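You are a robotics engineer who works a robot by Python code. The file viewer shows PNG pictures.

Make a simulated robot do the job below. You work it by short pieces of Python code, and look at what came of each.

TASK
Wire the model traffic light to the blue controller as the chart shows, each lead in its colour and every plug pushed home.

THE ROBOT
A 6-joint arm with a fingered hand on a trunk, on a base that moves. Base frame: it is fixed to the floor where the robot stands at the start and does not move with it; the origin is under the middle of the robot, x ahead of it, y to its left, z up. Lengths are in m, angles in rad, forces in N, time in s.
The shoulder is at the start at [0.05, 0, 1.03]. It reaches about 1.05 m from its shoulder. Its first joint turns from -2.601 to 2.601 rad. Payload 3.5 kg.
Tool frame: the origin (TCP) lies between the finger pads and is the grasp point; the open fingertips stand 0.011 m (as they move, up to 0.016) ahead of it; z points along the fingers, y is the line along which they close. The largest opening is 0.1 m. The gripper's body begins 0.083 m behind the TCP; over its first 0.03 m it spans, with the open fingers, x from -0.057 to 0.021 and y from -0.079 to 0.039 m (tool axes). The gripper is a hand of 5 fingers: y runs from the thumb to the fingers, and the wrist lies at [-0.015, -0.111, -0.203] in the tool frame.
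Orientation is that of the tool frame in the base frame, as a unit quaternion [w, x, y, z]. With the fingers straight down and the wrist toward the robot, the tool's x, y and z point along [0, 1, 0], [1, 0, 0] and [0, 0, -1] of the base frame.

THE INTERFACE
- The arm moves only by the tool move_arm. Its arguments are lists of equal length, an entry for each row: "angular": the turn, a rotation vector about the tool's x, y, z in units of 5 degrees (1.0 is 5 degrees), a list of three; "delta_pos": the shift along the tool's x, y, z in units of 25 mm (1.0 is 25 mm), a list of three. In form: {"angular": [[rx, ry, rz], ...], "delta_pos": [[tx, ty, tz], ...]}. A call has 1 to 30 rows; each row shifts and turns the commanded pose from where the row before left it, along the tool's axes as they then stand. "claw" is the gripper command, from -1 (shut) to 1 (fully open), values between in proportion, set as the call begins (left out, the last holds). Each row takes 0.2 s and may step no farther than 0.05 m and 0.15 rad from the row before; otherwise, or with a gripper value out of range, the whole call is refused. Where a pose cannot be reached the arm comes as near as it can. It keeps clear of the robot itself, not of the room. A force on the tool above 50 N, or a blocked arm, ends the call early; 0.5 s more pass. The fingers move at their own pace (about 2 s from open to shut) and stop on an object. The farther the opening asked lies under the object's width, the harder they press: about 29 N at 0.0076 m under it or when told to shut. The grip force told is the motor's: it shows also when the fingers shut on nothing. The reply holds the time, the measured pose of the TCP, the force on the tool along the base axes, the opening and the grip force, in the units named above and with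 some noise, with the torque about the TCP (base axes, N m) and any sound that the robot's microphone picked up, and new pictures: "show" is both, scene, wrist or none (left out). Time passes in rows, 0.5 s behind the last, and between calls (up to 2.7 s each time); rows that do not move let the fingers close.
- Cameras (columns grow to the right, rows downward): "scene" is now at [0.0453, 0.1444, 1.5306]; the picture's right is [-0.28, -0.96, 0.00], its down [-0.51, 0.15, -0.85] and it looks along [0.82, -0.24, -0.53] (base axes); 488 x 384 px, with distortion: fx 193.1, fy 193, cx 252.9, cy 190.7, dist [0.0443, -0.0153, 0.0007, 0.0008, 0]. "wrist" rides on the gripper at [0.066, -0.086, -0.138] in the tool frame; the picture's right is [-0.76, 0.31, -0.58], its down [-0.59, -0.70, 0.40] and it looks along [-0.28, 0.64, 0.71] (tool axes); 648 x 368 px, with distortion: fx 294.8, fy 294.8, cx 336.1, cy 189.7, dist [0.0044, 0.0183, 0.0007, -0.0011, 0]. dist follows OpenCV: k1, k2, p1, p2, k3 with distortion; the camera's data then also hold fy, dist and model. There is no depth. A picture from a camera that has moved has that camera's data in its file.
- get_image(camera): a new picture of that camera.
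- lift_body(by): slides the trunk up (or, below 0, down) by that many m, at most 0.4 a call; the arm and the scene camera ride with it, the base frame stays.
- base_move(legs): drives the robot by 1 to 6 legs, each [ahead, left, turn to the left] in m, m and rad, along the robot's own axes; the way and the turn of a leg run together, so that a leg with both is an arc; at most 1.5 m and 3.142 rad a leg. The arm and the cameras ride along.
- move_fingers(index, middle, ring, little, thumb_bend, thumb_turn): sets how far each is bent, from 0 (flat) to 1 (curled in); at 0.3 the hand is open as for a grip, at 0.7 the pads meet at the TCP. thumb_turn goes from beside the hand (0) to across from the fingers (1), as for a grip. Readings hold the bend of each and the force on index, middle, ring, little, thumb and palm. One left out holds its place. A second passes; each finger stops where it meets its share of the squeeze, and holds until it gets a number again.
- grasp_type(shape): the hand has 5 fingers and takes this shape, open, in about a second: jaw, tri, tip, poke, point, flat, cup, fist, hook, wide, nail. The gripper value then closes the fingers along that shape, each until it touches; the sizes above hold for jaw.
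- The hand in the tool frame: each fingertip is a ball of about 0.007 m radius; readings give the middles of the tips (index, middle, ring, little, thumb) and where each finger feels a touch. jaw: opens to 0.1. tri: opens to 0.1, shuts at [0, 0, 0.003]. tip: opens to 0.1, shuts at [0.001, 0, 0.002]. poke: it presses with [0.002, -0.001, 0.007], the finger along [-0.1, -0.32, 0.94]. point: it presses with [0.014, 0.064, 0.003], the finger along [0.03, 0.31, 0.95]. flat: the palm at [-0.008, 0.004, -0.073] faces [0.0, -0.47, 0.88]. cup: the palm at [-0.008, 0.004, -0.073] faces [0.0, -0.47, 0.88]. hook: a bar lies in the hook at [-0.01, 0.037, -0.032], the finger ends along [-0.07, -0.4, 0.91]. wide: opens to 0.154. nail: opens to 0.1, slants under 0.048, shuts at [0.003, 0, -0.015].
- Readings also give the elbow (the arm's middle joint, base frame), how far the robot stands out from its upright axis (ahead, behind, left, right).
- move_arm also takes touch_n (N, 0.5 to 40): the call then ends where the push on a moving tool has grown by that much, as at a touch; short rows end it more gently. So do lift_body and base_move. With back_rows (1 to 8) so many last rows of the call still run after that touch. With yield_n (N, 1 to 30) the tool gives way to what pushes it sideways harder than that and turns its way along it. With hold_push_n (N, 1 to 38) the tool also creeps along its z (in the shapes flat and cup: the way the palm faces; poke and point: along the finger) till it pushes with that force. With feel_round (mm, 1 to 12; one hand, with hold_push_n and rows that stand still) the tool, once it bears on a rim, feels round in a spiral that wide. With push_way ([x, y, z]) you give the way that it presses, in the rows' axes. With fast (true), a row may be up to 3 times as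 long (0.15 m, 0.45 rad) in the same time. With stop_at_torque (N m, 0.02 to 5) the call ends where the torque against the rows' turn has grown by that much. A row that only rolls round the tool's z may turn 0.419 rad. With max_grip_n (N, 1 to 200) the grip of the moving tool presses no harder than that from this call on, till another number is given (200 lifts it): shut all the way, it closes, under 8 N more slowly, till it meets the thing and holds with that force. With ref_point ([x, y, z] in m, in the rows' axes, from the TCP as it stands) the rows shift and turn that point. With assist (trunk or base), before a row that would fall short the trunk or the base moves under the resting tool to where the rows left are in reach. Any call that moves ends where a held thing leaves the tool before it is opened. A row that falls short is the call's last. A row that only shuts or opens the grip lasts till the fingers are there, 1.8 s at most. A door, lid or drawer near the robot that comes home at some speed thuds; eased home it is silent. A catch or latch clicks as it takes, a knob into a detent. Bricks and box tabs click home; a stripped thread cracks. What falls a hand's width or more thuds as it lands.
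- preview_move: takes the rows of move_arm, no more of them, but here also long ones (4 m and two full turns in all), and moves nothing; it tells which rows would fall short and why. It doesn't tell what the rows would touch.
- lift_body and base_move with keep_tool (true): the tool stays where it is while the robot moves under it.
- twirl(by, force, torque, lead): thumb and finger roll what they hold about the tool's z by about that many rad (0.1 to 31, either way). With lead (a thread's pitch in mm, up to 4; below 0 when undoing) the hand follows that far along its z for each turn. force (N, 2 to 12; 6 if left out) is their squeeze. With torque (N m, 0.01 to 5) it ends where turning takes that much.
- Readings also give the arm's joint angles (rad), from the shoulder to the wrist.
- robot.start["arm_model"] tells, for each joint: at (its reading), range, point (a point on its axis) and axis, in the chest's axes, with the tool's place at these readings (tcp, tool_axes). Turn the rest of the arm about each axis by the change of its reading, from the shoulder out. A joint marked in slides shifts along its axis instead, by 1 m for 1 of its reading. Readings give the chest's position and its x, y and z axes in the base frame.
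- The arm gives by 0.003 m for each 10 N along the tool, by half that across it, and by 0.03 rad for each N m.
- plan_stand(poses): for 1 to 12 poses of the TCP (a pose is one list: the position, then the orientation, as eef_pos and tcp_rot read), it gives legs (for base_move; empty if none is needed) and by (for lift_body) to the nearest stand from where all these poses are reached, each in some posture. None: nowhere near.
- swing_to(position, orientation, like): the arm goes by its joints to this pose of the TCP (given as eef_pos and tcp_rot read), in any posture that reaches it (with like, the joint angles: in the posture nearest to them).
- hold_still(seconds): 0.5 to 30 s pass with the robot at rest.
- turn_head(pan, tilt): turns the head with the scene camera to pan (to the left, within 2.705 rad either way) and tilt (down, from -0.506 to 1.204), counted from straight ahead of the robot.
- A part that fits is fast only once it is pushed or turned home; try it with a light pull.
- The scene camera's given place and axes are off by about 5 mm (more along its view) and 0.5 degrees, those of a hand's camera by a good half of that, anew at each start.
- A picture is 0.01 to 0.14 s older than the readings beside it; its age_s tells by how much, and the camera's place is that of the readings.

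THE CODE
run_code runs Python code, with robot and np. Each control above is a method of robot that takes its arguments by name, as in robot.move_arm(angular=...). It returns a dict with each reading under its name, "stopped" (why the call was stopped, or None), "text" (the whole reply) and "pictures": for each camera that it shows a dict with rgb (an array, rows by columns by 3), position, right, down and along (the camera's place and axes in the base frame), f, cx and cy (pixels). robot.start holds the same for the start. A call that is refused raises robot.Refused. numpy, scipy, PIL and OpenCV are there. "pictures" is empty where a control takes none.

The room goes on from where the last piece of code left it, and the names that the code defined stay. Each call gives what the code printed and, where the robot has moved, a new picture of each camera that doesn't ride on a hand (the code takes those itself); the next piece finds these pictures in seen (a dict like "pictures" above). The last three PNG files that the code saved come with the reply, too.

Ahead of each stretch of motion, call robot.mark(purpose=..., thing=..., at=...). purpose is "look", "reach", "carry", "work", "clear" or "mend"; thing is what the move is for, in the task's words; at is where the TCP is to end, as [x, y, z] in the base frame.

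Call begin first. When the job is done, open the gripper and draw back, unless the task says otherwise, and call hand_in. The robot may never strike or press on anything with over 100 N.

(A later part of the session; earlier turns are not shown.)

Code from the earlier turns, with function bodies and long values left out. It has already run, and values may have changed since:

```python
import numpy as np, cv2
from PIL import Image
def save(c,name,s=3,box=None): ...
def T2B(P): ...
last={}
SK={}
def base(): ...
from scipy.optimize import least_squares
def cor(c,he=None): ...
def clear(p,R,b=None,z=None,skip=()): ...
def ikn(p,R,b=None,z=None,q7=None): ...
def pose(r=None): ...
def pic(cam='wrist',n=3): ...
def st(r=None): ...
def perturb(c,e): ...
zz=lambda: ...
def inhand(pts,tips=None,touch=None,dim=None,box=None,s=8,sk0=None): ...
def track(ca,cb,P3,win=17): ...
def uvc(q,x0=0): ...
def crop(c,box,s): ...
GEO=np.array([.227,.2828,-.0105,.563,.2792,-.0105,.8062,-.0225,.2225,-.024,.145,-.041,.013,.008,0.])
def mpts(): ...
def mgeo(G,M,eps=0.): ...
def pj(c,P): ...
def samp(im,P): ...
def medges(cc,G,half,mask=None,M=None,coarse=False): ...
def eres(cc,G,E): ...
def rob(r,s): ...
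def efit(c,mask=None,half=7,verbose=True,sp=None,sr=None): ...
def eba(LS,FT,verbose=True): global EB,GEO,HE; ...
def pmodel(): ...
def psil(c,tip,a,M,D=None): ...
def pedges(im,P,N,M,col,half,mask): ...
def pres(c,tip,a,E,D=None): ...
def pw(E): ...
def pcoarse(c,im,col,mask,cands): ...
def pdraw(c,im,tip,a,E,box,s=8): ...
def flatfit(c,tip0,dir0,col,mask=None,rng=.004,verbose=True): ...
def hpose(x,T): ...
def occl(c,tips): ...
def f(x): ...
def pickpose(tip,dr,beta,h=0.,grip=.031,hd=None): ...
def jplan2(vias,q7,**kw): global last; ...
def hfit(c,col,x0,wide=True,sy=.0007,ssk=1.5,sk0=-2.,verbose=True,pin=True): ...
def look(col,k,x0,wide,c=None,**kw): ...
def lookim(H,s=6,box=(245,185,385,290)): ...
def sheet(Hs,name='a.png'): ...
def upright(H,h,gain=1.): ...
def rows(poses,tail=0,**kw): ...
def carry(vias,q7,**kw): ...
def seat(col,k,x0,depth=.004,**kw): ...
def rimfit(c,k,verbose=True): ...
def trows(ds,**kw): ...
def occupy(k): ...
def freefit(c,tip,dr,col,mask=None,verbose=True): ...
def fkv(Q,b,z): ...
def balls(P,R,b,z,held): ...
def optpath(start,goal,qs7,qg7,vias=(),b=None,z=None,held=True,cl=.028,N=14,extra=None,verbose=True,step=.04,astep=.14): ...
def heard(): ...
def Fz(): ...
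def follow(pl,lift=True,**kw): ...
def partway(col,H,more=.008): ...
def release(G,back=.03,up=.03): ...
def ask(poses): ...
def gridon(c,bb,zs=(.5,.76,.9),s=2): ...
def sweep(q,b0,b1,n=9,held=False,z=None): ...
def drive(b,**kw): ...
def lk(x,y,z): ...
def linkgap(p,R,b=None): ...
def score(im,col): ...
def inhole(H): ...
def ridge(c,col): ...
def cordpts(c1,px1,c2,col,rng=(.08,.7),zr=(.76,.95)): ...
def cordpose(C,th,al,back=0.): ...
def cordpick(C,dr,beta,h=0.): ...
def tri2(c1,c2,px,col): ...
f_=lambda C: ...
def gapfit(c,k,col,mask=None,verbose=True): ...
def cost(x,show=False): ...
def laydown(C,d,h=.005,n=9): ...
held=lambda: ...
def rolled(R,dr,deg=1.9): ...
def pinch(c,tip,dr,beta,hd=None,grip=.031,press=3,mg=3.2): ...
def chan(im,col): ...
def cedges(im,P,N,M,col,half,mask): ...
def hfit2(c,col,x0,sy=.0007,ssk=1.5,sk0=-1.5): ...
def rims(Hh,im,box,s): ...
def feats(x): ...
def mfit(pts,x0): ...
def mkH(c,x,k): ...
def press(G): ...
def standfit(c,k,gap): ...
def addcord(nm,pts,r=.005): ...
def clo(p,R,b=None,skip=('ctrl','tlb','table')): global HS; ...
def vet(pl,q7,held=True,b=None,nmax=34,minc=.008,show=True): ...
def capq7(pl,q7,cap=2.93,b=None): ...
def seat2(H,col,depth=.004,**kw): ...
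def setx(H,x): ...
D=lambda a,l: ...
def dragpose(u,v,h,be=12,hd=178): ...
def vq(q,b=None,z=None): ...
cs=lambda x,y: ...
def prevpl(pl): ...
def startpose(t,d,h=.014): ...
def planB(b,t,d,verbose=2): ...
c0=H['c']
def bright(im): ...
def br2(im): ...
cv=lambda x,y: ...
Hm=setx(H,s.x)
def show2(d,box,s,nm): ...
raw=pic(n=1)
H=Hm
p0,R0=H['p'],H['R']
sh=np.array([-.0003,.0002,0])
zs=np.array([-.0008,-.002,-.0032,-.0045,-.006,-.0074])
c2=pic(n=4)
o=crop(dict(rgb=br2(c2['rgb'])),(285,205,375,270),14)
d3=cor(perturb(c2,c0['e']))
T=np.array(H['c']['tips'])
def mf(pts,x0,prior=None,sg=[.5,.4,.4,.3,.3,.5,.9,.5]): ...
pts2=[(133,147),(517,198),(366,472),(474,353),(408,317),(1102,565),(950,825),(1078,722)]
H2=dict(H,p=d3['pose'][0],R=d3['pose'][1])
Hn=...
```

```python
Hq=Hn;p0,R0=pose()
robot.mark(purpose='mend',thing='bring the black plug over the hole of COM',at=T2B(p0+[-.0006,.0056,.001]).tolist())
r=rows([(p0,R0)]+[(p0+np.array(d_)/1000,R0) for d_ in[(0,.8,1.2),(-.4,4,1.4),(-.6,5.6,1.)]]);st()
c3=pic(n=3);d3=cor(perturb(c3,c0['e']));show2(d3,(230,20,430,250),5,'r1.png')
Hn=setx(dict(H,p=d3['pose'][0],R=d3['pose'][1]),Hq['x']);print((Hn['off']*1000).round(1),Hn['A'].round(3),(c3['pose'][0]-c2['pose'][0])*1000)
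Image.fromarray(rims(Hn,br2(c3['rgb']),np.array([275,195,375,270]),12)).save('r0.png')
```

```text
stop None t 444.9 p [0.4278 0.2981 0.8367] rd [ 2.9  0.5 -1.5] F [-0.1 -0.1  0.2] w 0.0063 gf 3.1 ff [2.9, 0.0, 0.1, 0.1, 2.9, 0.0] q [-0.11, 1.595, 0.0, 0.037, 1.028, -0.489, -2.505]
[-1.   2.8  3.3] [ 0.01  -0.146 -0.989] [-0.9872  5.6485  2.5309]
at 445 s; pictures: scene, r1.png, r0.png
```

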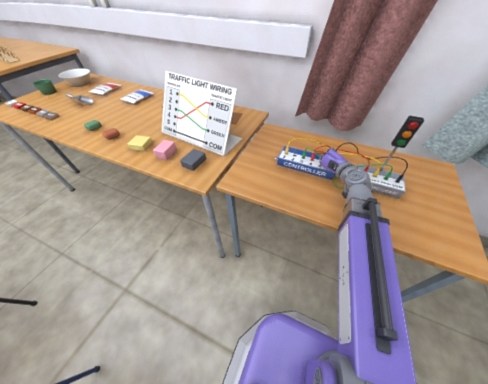

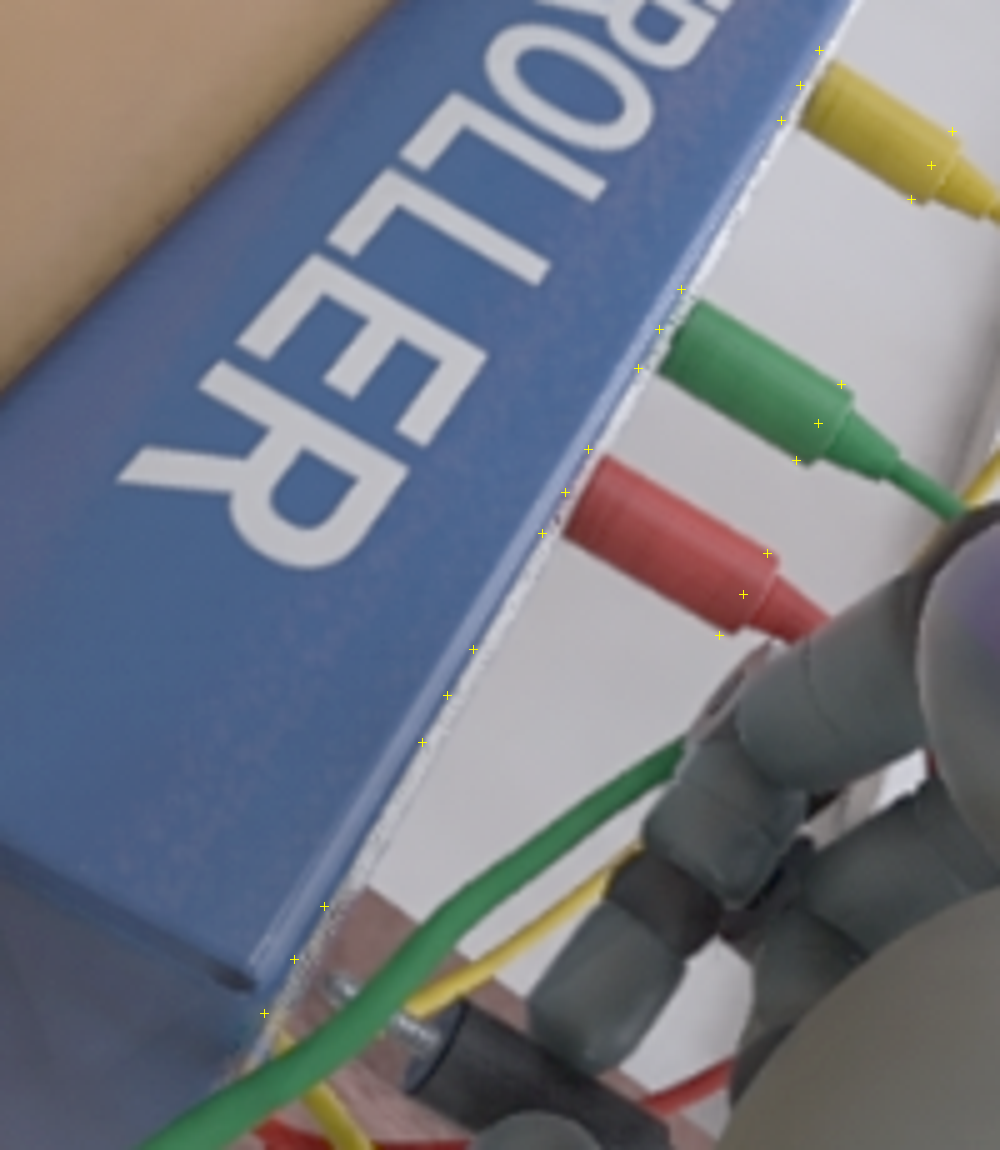

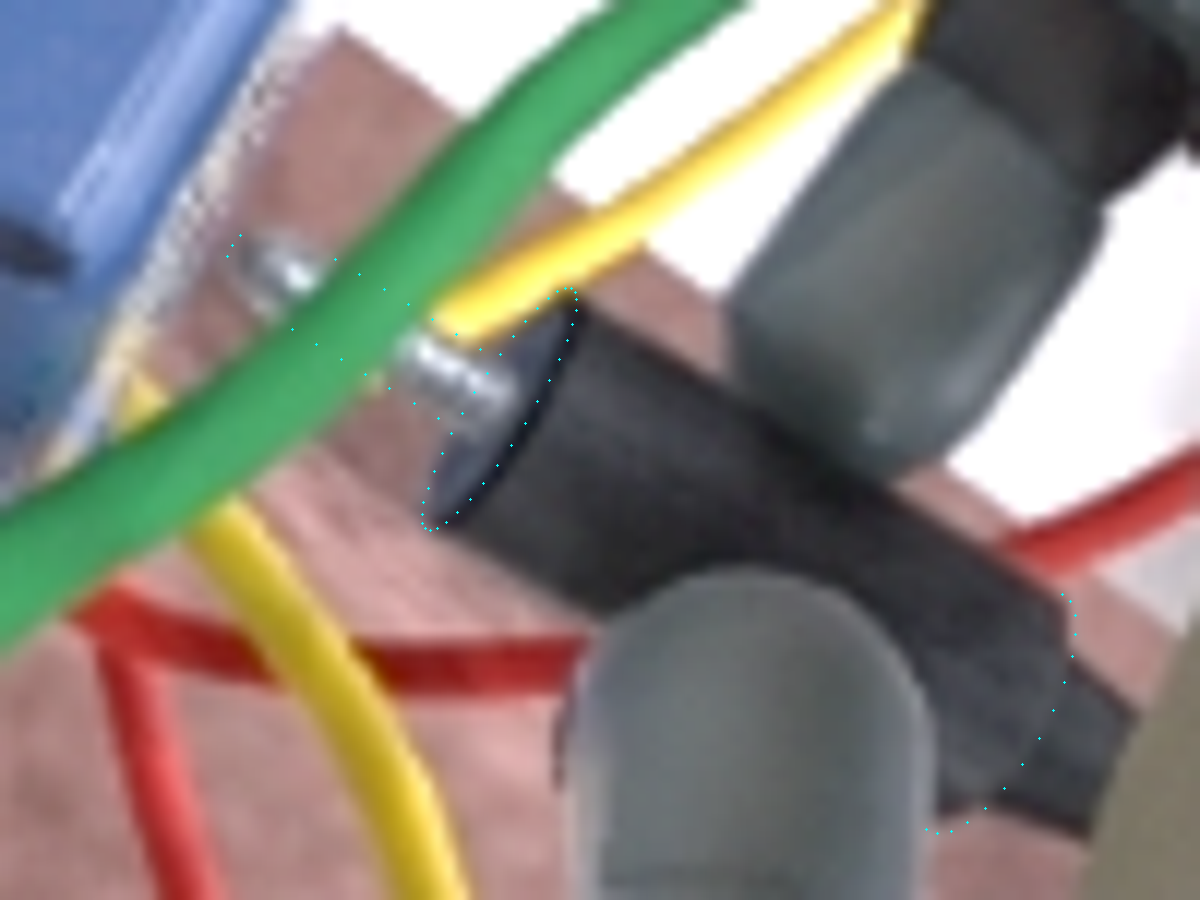

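```python
p0,R0=pose()
robot.mark(purpose='work',thing='put the black plug into the controller socket COM',at=T2B(p0+[0,-.002,-.006]).tolist())
r=rows([(p0,R0)]+[(p0+np.array(d_)/1000,R0) for d_ in[(0,0,-1),(0,-.2,-2.2),(0,-.4,-3.3),(0,-.8,-4.4),(0,-1.4,-5.4),(0,-2.2,-6.2)]],touch_n=3.5);st()
c4=pic(n=3);d4=cor(perturb(c4,c0['e']));show2(d4,(230,20,430,250),5,'r1.png')
Hn=setx(dict(H,p=d4['pose'][0],R=d4['pose'][1]),Hq['x']);print((Hn['off']*1000).round(1),Hn['A'].round(3),(c4['pose'][0]-c3['pose'][0])*1000)
Image.fromarray(rims(Hn,br2(c4['rgb']),np.array([285,205,375,270]),14)).save('r0.png')
```

```text
stop stopped in row 6: the force on the tool changed by as much as was aske t 446.9 p [0.4278 0.2949 0.831 ] rd [ 2.4  0.7 -2. ] F [-0.9  0.4  1.1] w 0.006 gf 3.7 ff [4.3, 0.0, 0.0, 0.1, 4.4, 0.0] q [-0.11, 1.585, 0.0, 0.035, 1.044, -0.483, -2.522]
    ["stopped in row 6: the force on the tool changed by as much as was asked; the commanded pose now lies on the row's line, as far along as the tool got"]
[-0.9 -0.4 -2.4] [ 0.012 -0.146 -0.989] [ 0.0731 -3.1319 -5.7729]
at 447 s; pictures: scene, r1.png, r0.png
```

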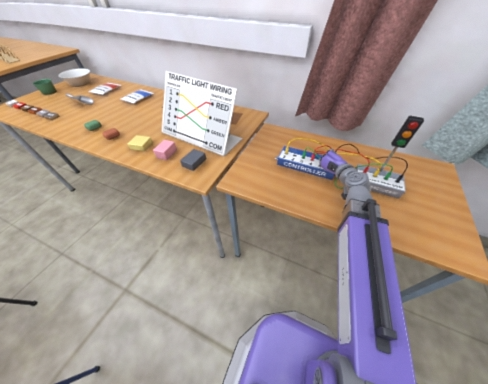

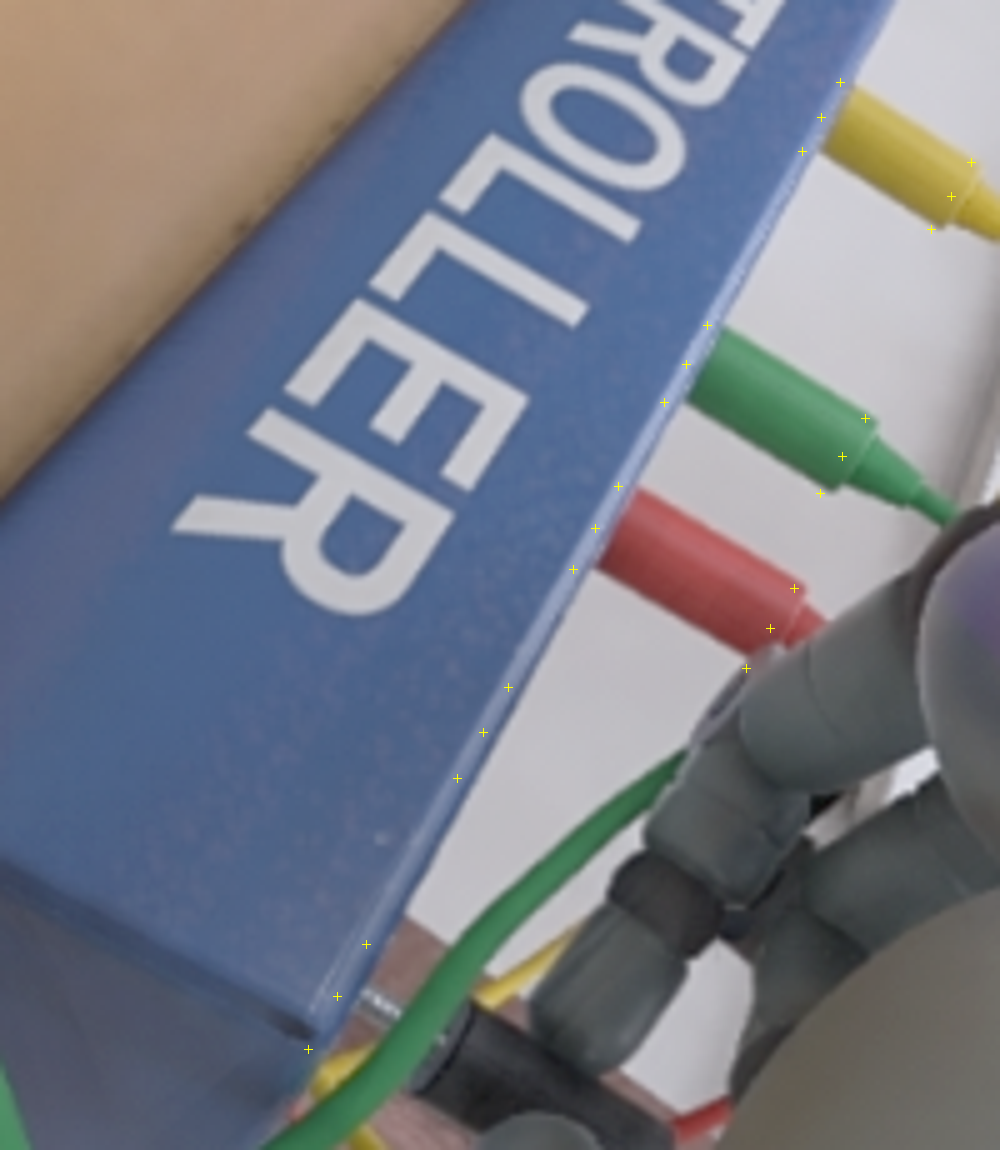

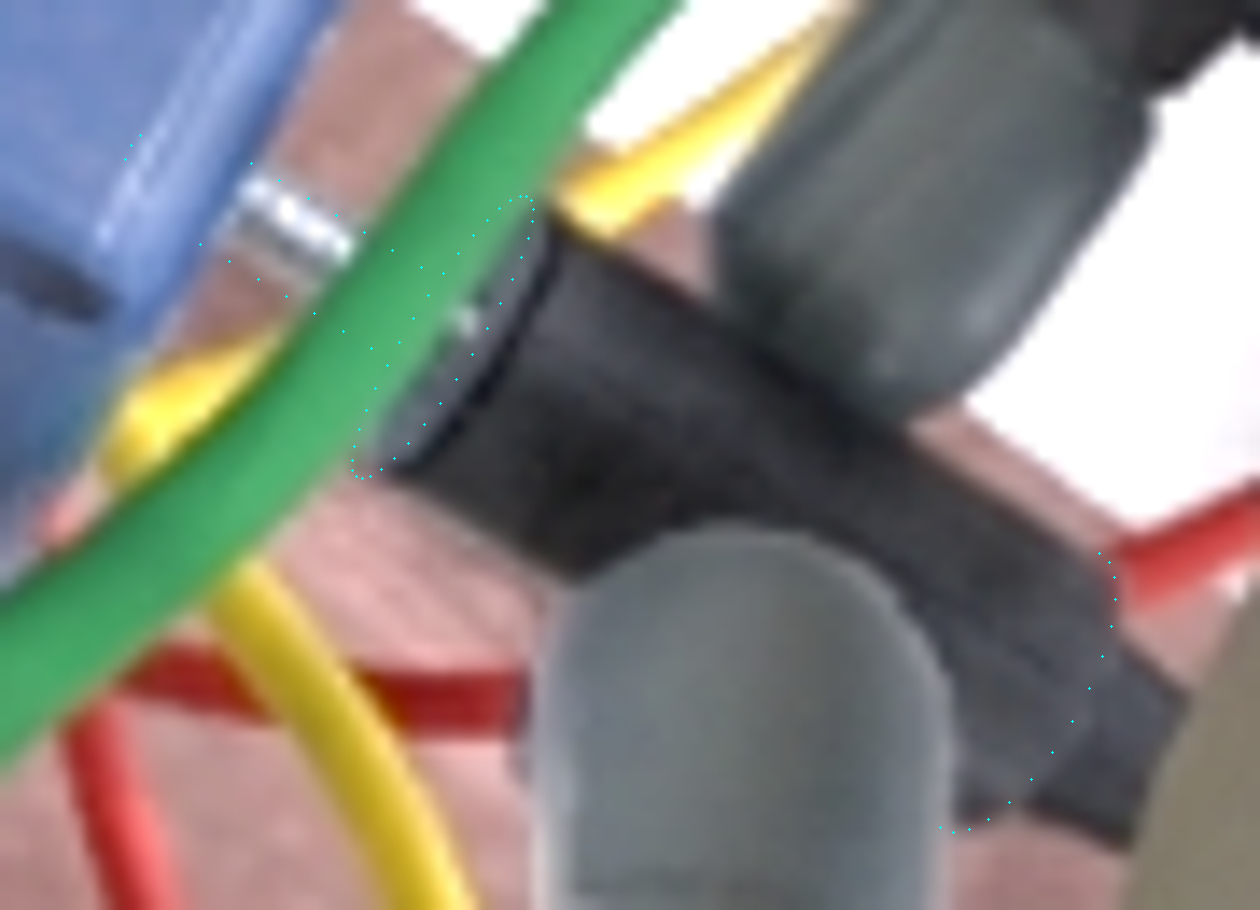

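```python
p0,R0=pose()
robot.mark(purpose='work',thing='put the black plug into the controller socket COM',at=T2B(p0+[0,-.0033,-.003]).tolist())
r=rows([(p0,R0)]+[(p0+np.array(d_)/1000,R0) for d_ in[(.1,-1.4,-.1),(.3,-2.7,-.6),(.3,-3.3,-1.6),(.3,-3.3,-2.9)]],touch_n=5);st()
c5=pic(n=2);d5=cor(perturb(c5,c0['e']))
Hn=setx(dict(H,p=d5['pose'][0],R=d5['pose'][1]),Hq['x']);print((Hn['off']*1000).round(1),Hn['A'].round(3),(c5['pose'][0]-c4['pose'][0])*1000,c5['tips'][[0,4]]*1000)
o=crop(dict(rgb=br2(c5['rgb'])),(285,205,375,270),14)
for x_ in range(0,o.shape[1],100):
    for y_ in range(0,o.shape[0],100): cv2.drawMarker(o,(x_,y_),(255,255,0),cv2.MARKER_CROSS,6,1)
Image.fromarray(o).save('r0.png');show2(d5,(230,20,430,270),4,'r1.png')
```

```text
stop None t 448.1 p [0.4285 0.2929 0.8291] rd [ 1.6 -0.5 -0.7] F [ 0.1 -0.1  4.5] w 0.006 gf 3.7 ff [4.3, 0.1, 0.1, 0.0, 3.9, 0.0] q [-0.11, 1.581, 0.0, 0.031, 1.052, -0.48, -2.531]
[-0.4 -2.3 -4.3] [ 0.009 -0.146 -0.989] [ 0.6474 -1.9935 -1.8911] [[  4.4  10.  -14.9]
 [  1.6 -11.7 -15.1]]
at 448 s; pictures: scene, r0.png, r1.png
```

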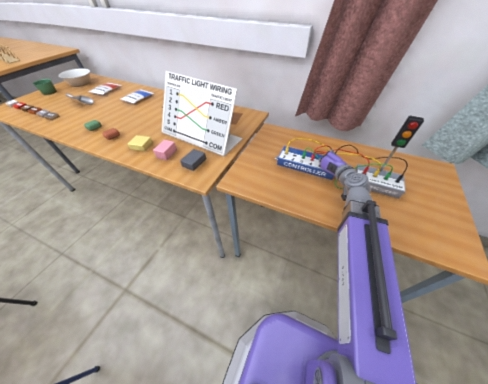

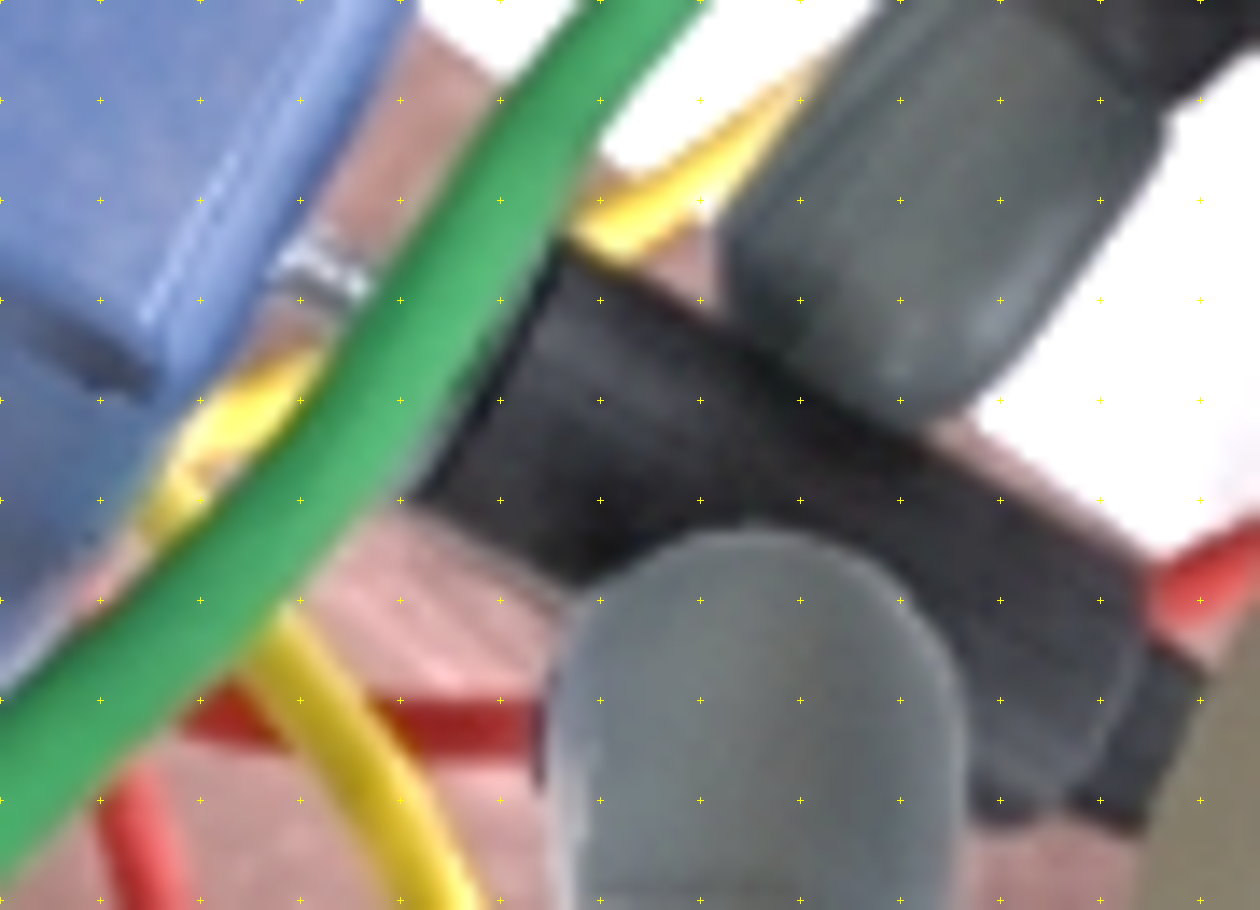

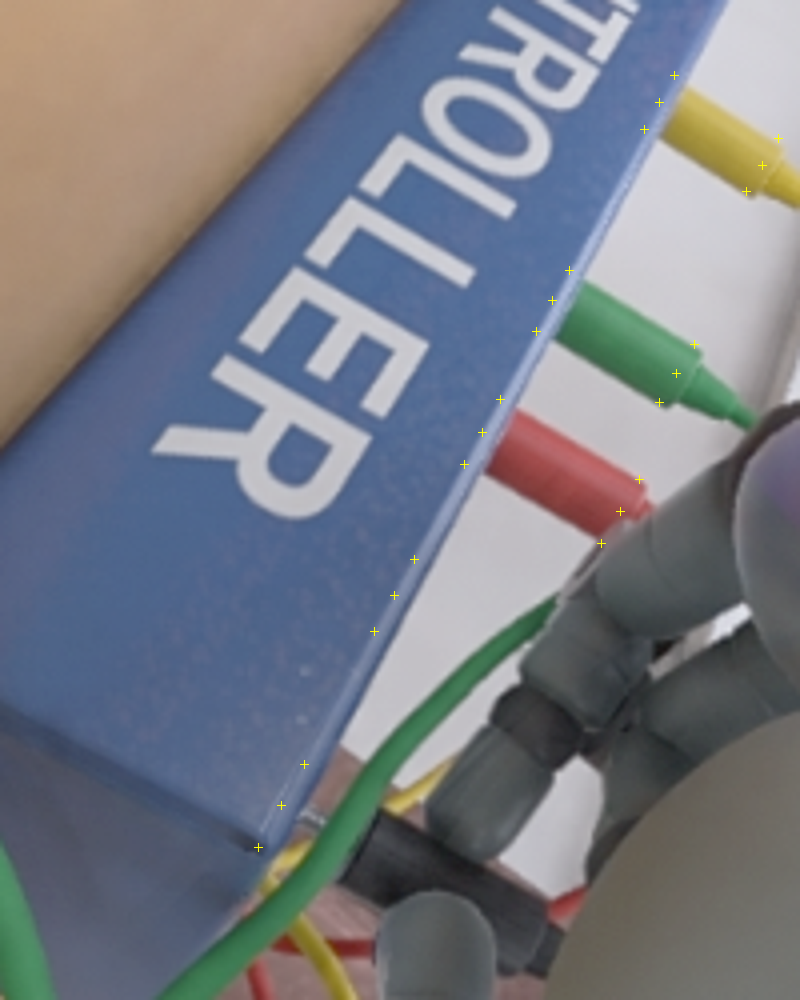

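```python
T=np.array(c5['tips'])
x=mf([(150,190),(557,232),(408,500),(493,372),(470,360),(1150,572),(1000,835),(1115,725)],Hq['x'],.005,sg=[99,.4,.4,.3,99,.5,.9,.5])
H5=dict(H,c=d5,p=d5['pose'][0],R=d5['pose'][1]);H5=setx(H5,x);dz=rimfit(c5,'COM',False);print((H5['off']*1000).round(1),H5['A'].round(3),H5['tilt'],'dz',dz*1000)
cc=cor(c5);pp,RR=cc['pose'];print('tip depth by rim',((pp+RR@H5['tip'])[2]-dz-GEO[6])*1000,'pinch height',((pp+RR@((T[0]+T[4])/2))[2]-dz-GEO[6])*1000)
print(clear(H5['p']+[0,0,-.0085],H5['R'])[:6])
```

```text
[27.9  5.5  1.2] [76.5  2.2] sd [0.1 0.5 0.3 1.2 0.8] [[1.2, -0.3], [0.1, -0.6], [-0.6, 0.3], [0.1, -0.0], [-0.3, -0.3], [0.4, -0.3], [0.4, 0.9], [0.2, 0.3]]
[-1.7  2.1 -2.4] [-0.017 -0.021 -1.   ] 1.5778706111934004 dz 0.7816905712528902
tip depth by rim -3.8700547205714475 pinch height 24.103379372685474
[(-0.018, 'g3_3', 'ring'), (-0.011, 'gloop', 'thumb'), (-0.002, 'g3_2', 'ring'), (0.008, 'ctrl', 'idx'), (0.016, 'table', 'cam'), (0.022, 'plug4', 'idx')]
at 448 s; pictures: none, as the robot has not moved
```

```python
H5['off']=np.array([0,0,-.0039])
G=partway('black',H5,.0077);st()
o=rims(G,br2(G['im']),np.array([265,185,385,285]),10);Image.fromarray(o).save('r0.png');save(G['c'],'w.png',2)
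```

```text
stop None t 449.4 p [0.4288 0.2918 0.8225] rd [ 0.6 -0.3 -2.1] F [-0.2 -1.8  6.6] w 0.0049 gf 6.7 ff [7.4, 0.0, 0.0, 0.0, 7.4, 0.1] q [-0.112, 1.567, 0.0, 0.03, 1.075, -0.473, -2.557]
hfit tip [34.3  3.2 -6.6] grip,out,side [32.6  0.8  3.2] al,sk [77.6  0.7] n [36  7  6  0  0] res [0.0, 0.03, 0.11, None, None] inl 0.92
  gap 6.8 dz 1.0 xy [-2.5  2.6] axis [ 0.011 -0.047 -0.999]
stop None t 450.7 p [0.4291 0.2982 0.8304] rd [ 1.2  0.1 -0.1] F [-0.   0.3  1. ] w 0.021 gf 0.0 ff [0.0, 0.0, 0.0, 0.1, 0.0, 0.0] q [-0.106, 1.585, 0.0, 0.037, 1.049, -0.485, -2.529]
at 451 s; pictures: scene, r0.png, w.png
```

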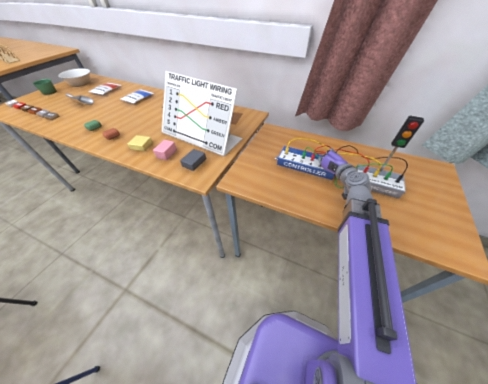

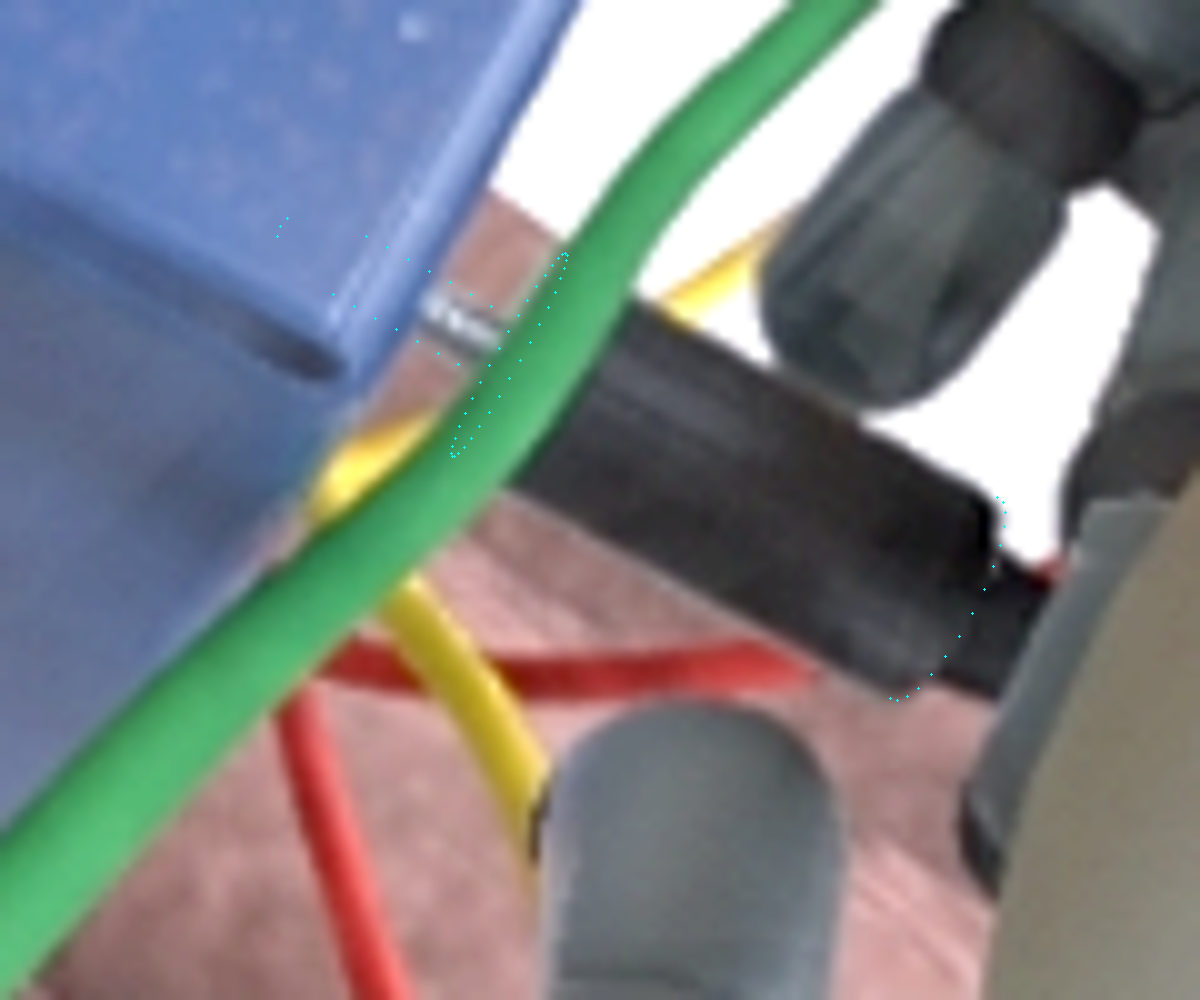

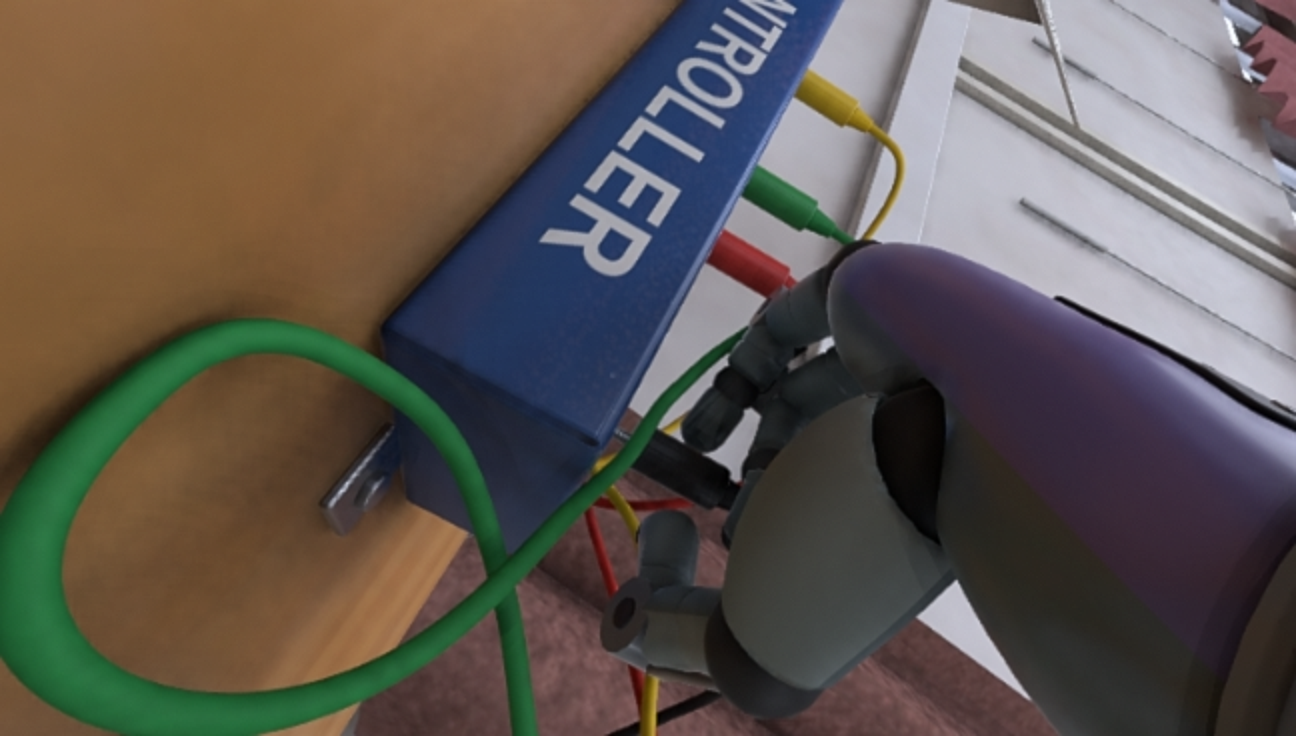

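```python
robot.mark(purpose='work',thing='push the black plug home in the controller socket COM',at=T2B(pose()[0]+[0,0,-.007]).tolist())
trows([np.array([0,.002,0])-G['dn']*.0015],claw=-.66,max_grip_n=18);st()
G['gap']=.0066
snap=press(G);print('snap',snap)
cE=pic(n=3);save(cE,'w.png',2);Image.fromarray(crop(dict(rgb=br2(cE['rgb'])),(275,190,395,290),10)).save('r0.png')
```

```text
stop None t 451.4 p [0.4282 0.2985 0.8319] rd [ 1.7 -0.1 -0.4] F [ 0.3  0.  -0.5] w 0.0168 gf 0.0 ff [0.0, 0.0, 0.0, 0.1, 0.5, 0.1] q [-0.112, 1.588, 0.0, 0.037, 1.038, -0.483, -2.517]
stop None t 453.0 p [0.4282 0.2987 0.832 ] rd [ 1.8 -0.1 -0.4] F [0.4 0.  0.5] w 0.0056 gf 17.8 ff [16.9, 0.0, 0.0, 0.0, 16.4, 0.0] q [-0.112, 1.588, 0.0, 0.037, 1.04, -0.483, -2.517]
stop stopped in row 6: the force on the tool changed by as much as was aske t 454.7 p [0.4275 0.299  0.8307] rd [ 1.5 -1.  -0.3] F [ 0.6 -0.1  7.7] w 0.0055 gf 18.1 ff [17.0, 0.1, 0.0, 0.0, 17.1, 0.0] q [-0.112, 1.587, 0.0, 0.038, 1.04, -0.483, -2.512]
    ["stopped in row 6: the force on the tool changed by as much as was asked; the commanded pose now lies on the row's line, as far along as the tool got"]
snap False
at 455 s; pictures: scene, w.png, r0.png
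```

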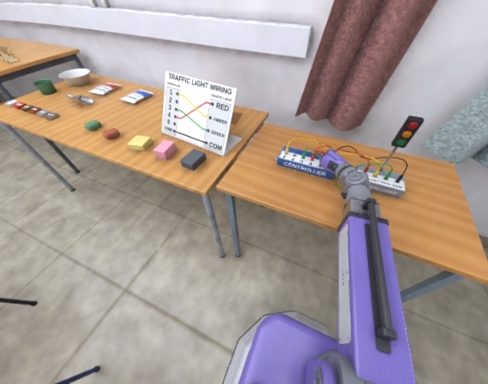

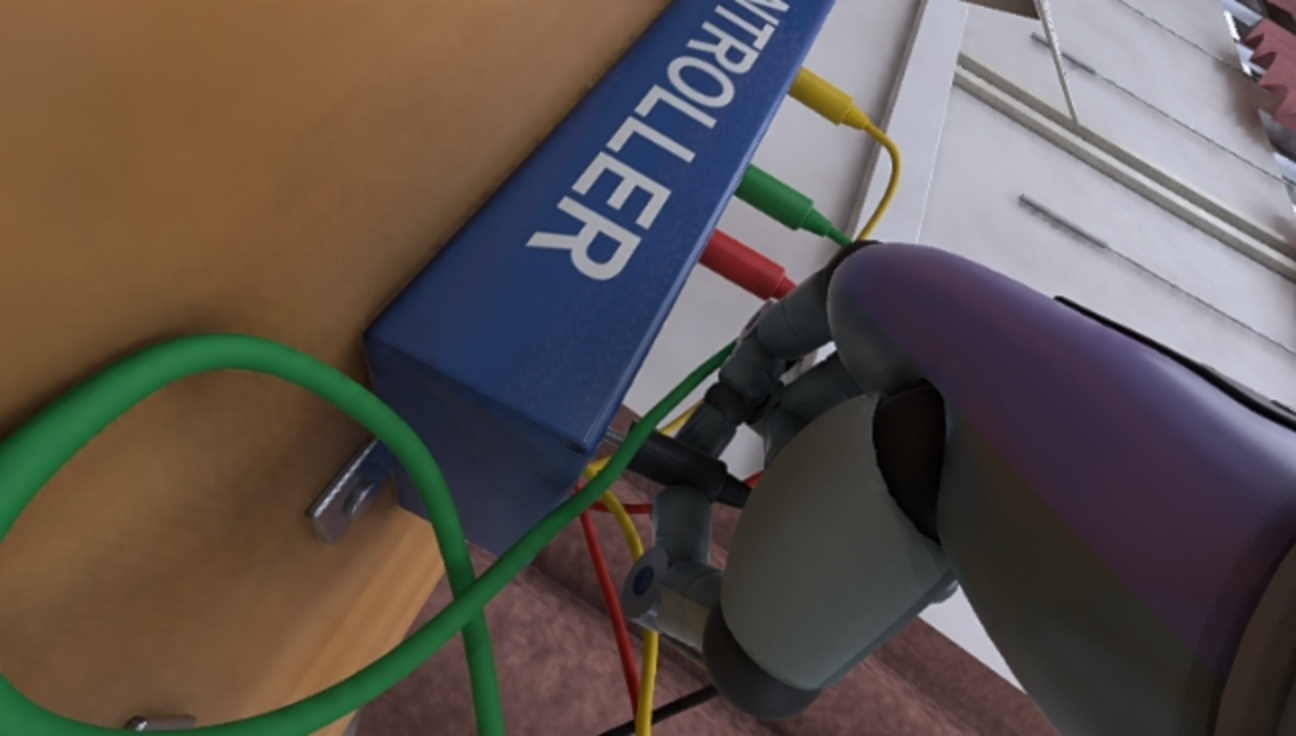

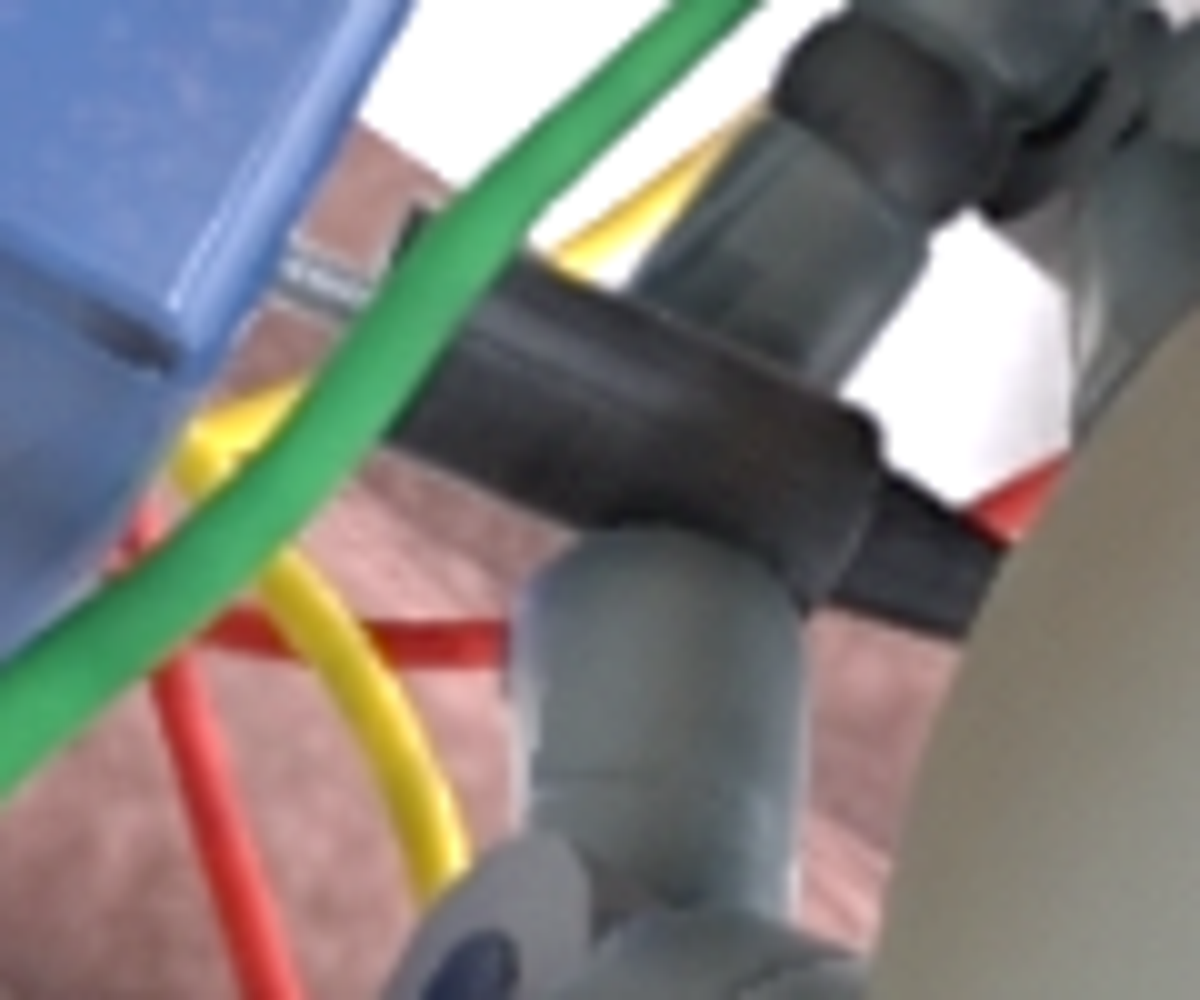

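```python
print(cE['tips']*1000)
T=np.array(cE['tips']);dE=cor(perturb(cE,c0['e']))
for x0_ in([.034,-.003,0,78,6],[.034,-.001,0,72,8]):
    h_=hfit(cE,'black',x0_,True,pin=False,ssk=10,sy=.004,sk0=4)
    Hn=setx(dict(H,c=dE,p=dE['pose'][0],R=dE['pose'][1]),h_['x']);print((Hn['off']*1000).round(1),Hn['A'].round(3),Hn['tilt'])
o=rims(Hn,br2(cE['rgb']),np.array([285,200,385,270]),13)
for x_ in range(0,o.shape[1],100):
    for y_ in range(0,o.shape[0],100): cv2.drawMarker(o,(x_,y_),(255,255,0),cv2.MARKER_CROSS,6,1)
Image.fromarray(o).save('r0.png');show2(dE,(230,20,430,270),4,'r1.png')
print('pinch centre',((dE['pose'][0]+dE['pose'][1]@((T[0]+T[4])/2)-SK['COM'])*1000).round(1),last['ft_torque'])
```

```text
[[  4.    9.7 -14.7]
 [ -8.  -15.7 -49.1]
 [-23.  -20.3 -55.2]
 [-32.1 -16.8 -62.6]
 [  2.2 -11.4 -15.9]]
hfit tip [37.6  0.8 -8.7] grip,out,side [35.  -3.8 -0.2] al,sk [73.   3.1] n [14  9  3  0  0] res [0.21, -0.02, -0.16, None, None] inl 0.73
[-2.9  0.3 -7.9] [-0.028  0.037 -0.999] 2.6495770845718387
hfit tip [37.4  0.8 -8. ] grip,out,side [34.9 -3.4  0.2] al,sk [72.4  2.3] n [17 10  3  0  0] res [0.1, -0.01, -0.04, None, None] inl 0.73
[-2.8  1.1 -7.9] [-0.013  0.045 -0.999] 2.6700200686556608
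pinch centre [-1.7  2.9 27.2] [-0.05, 0.15, 0.0]
at 455 s; pictures: r0.png, r1.png
```

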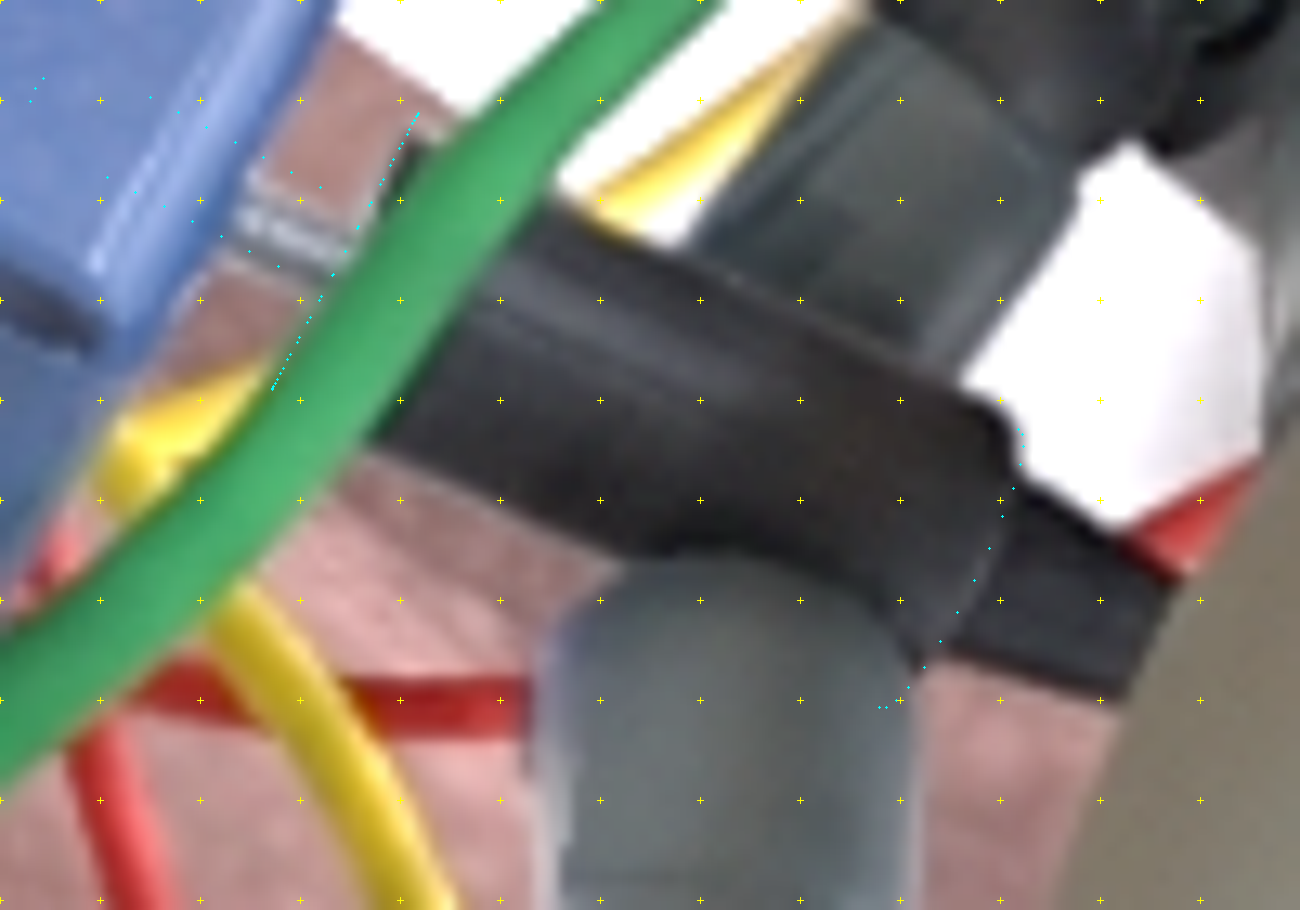

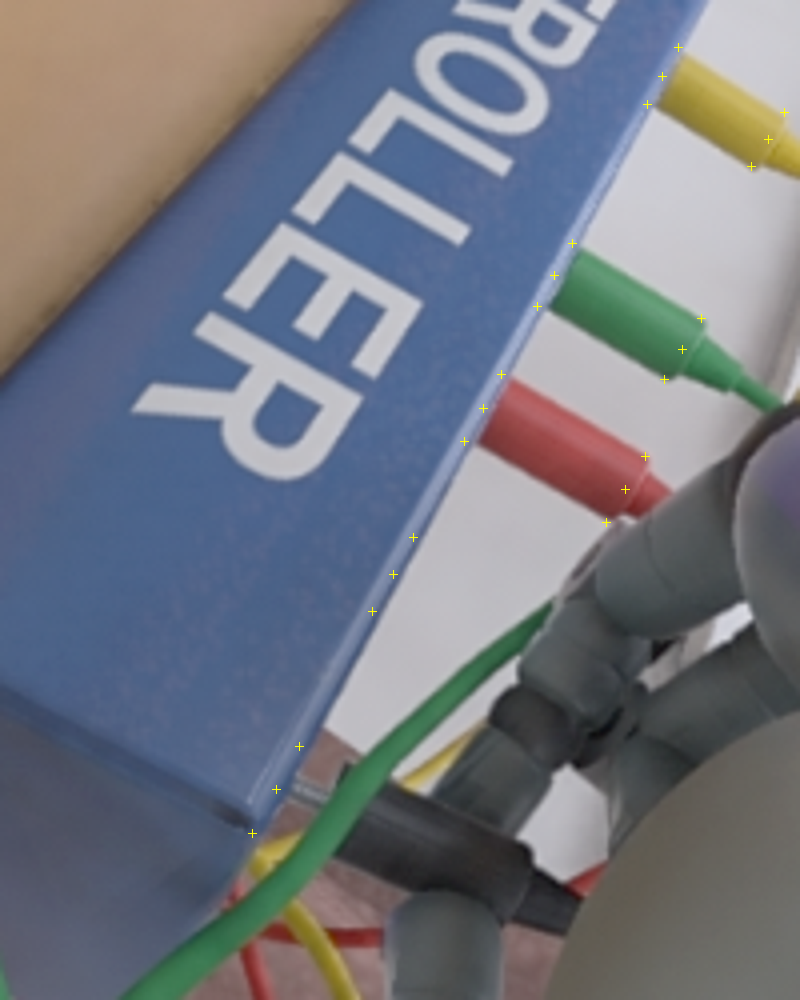

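```python
p0,R0=pose()
robot.mark(purpose='work',thing='push the black plug home in the controller socket COM',at=T2B(p0+[.0017,.0006,-.006]).tolist())
L=[(.9,.3,.2),(1.7,.6,0)]+[(1.7,.6,-z_) for z_ in np.arange(1.5,10.6,1.5)]
r=rows([(p0,R0)]+[(p0+np.array(d_)/1000,R0) for d_ in L],touch_n=13);st();print('heard',heard())
cE=pic(n=2);Image.fromarray(crop(dict(rgb=br2(cE['rgb'])),(275,190,395,290),10)).save('r0.png')
```

```text
stop None t 456.8 p [0.43   0.299  0.8248] rd [ 0.3 -1.1 -1.8] F [-1.6  2.6 16.4] w 0.0055 gf 18.4 ff [18.6, 0.0, 0.0, 0.0, 17.3, 0.0] q [-0.11, 1.569, 0.0, 0.037, 1.084, -0.469, -2.56]
    ['heard: snap']
heard ['heard: snap']
at 457 s; pictures: scene, r0.png
```

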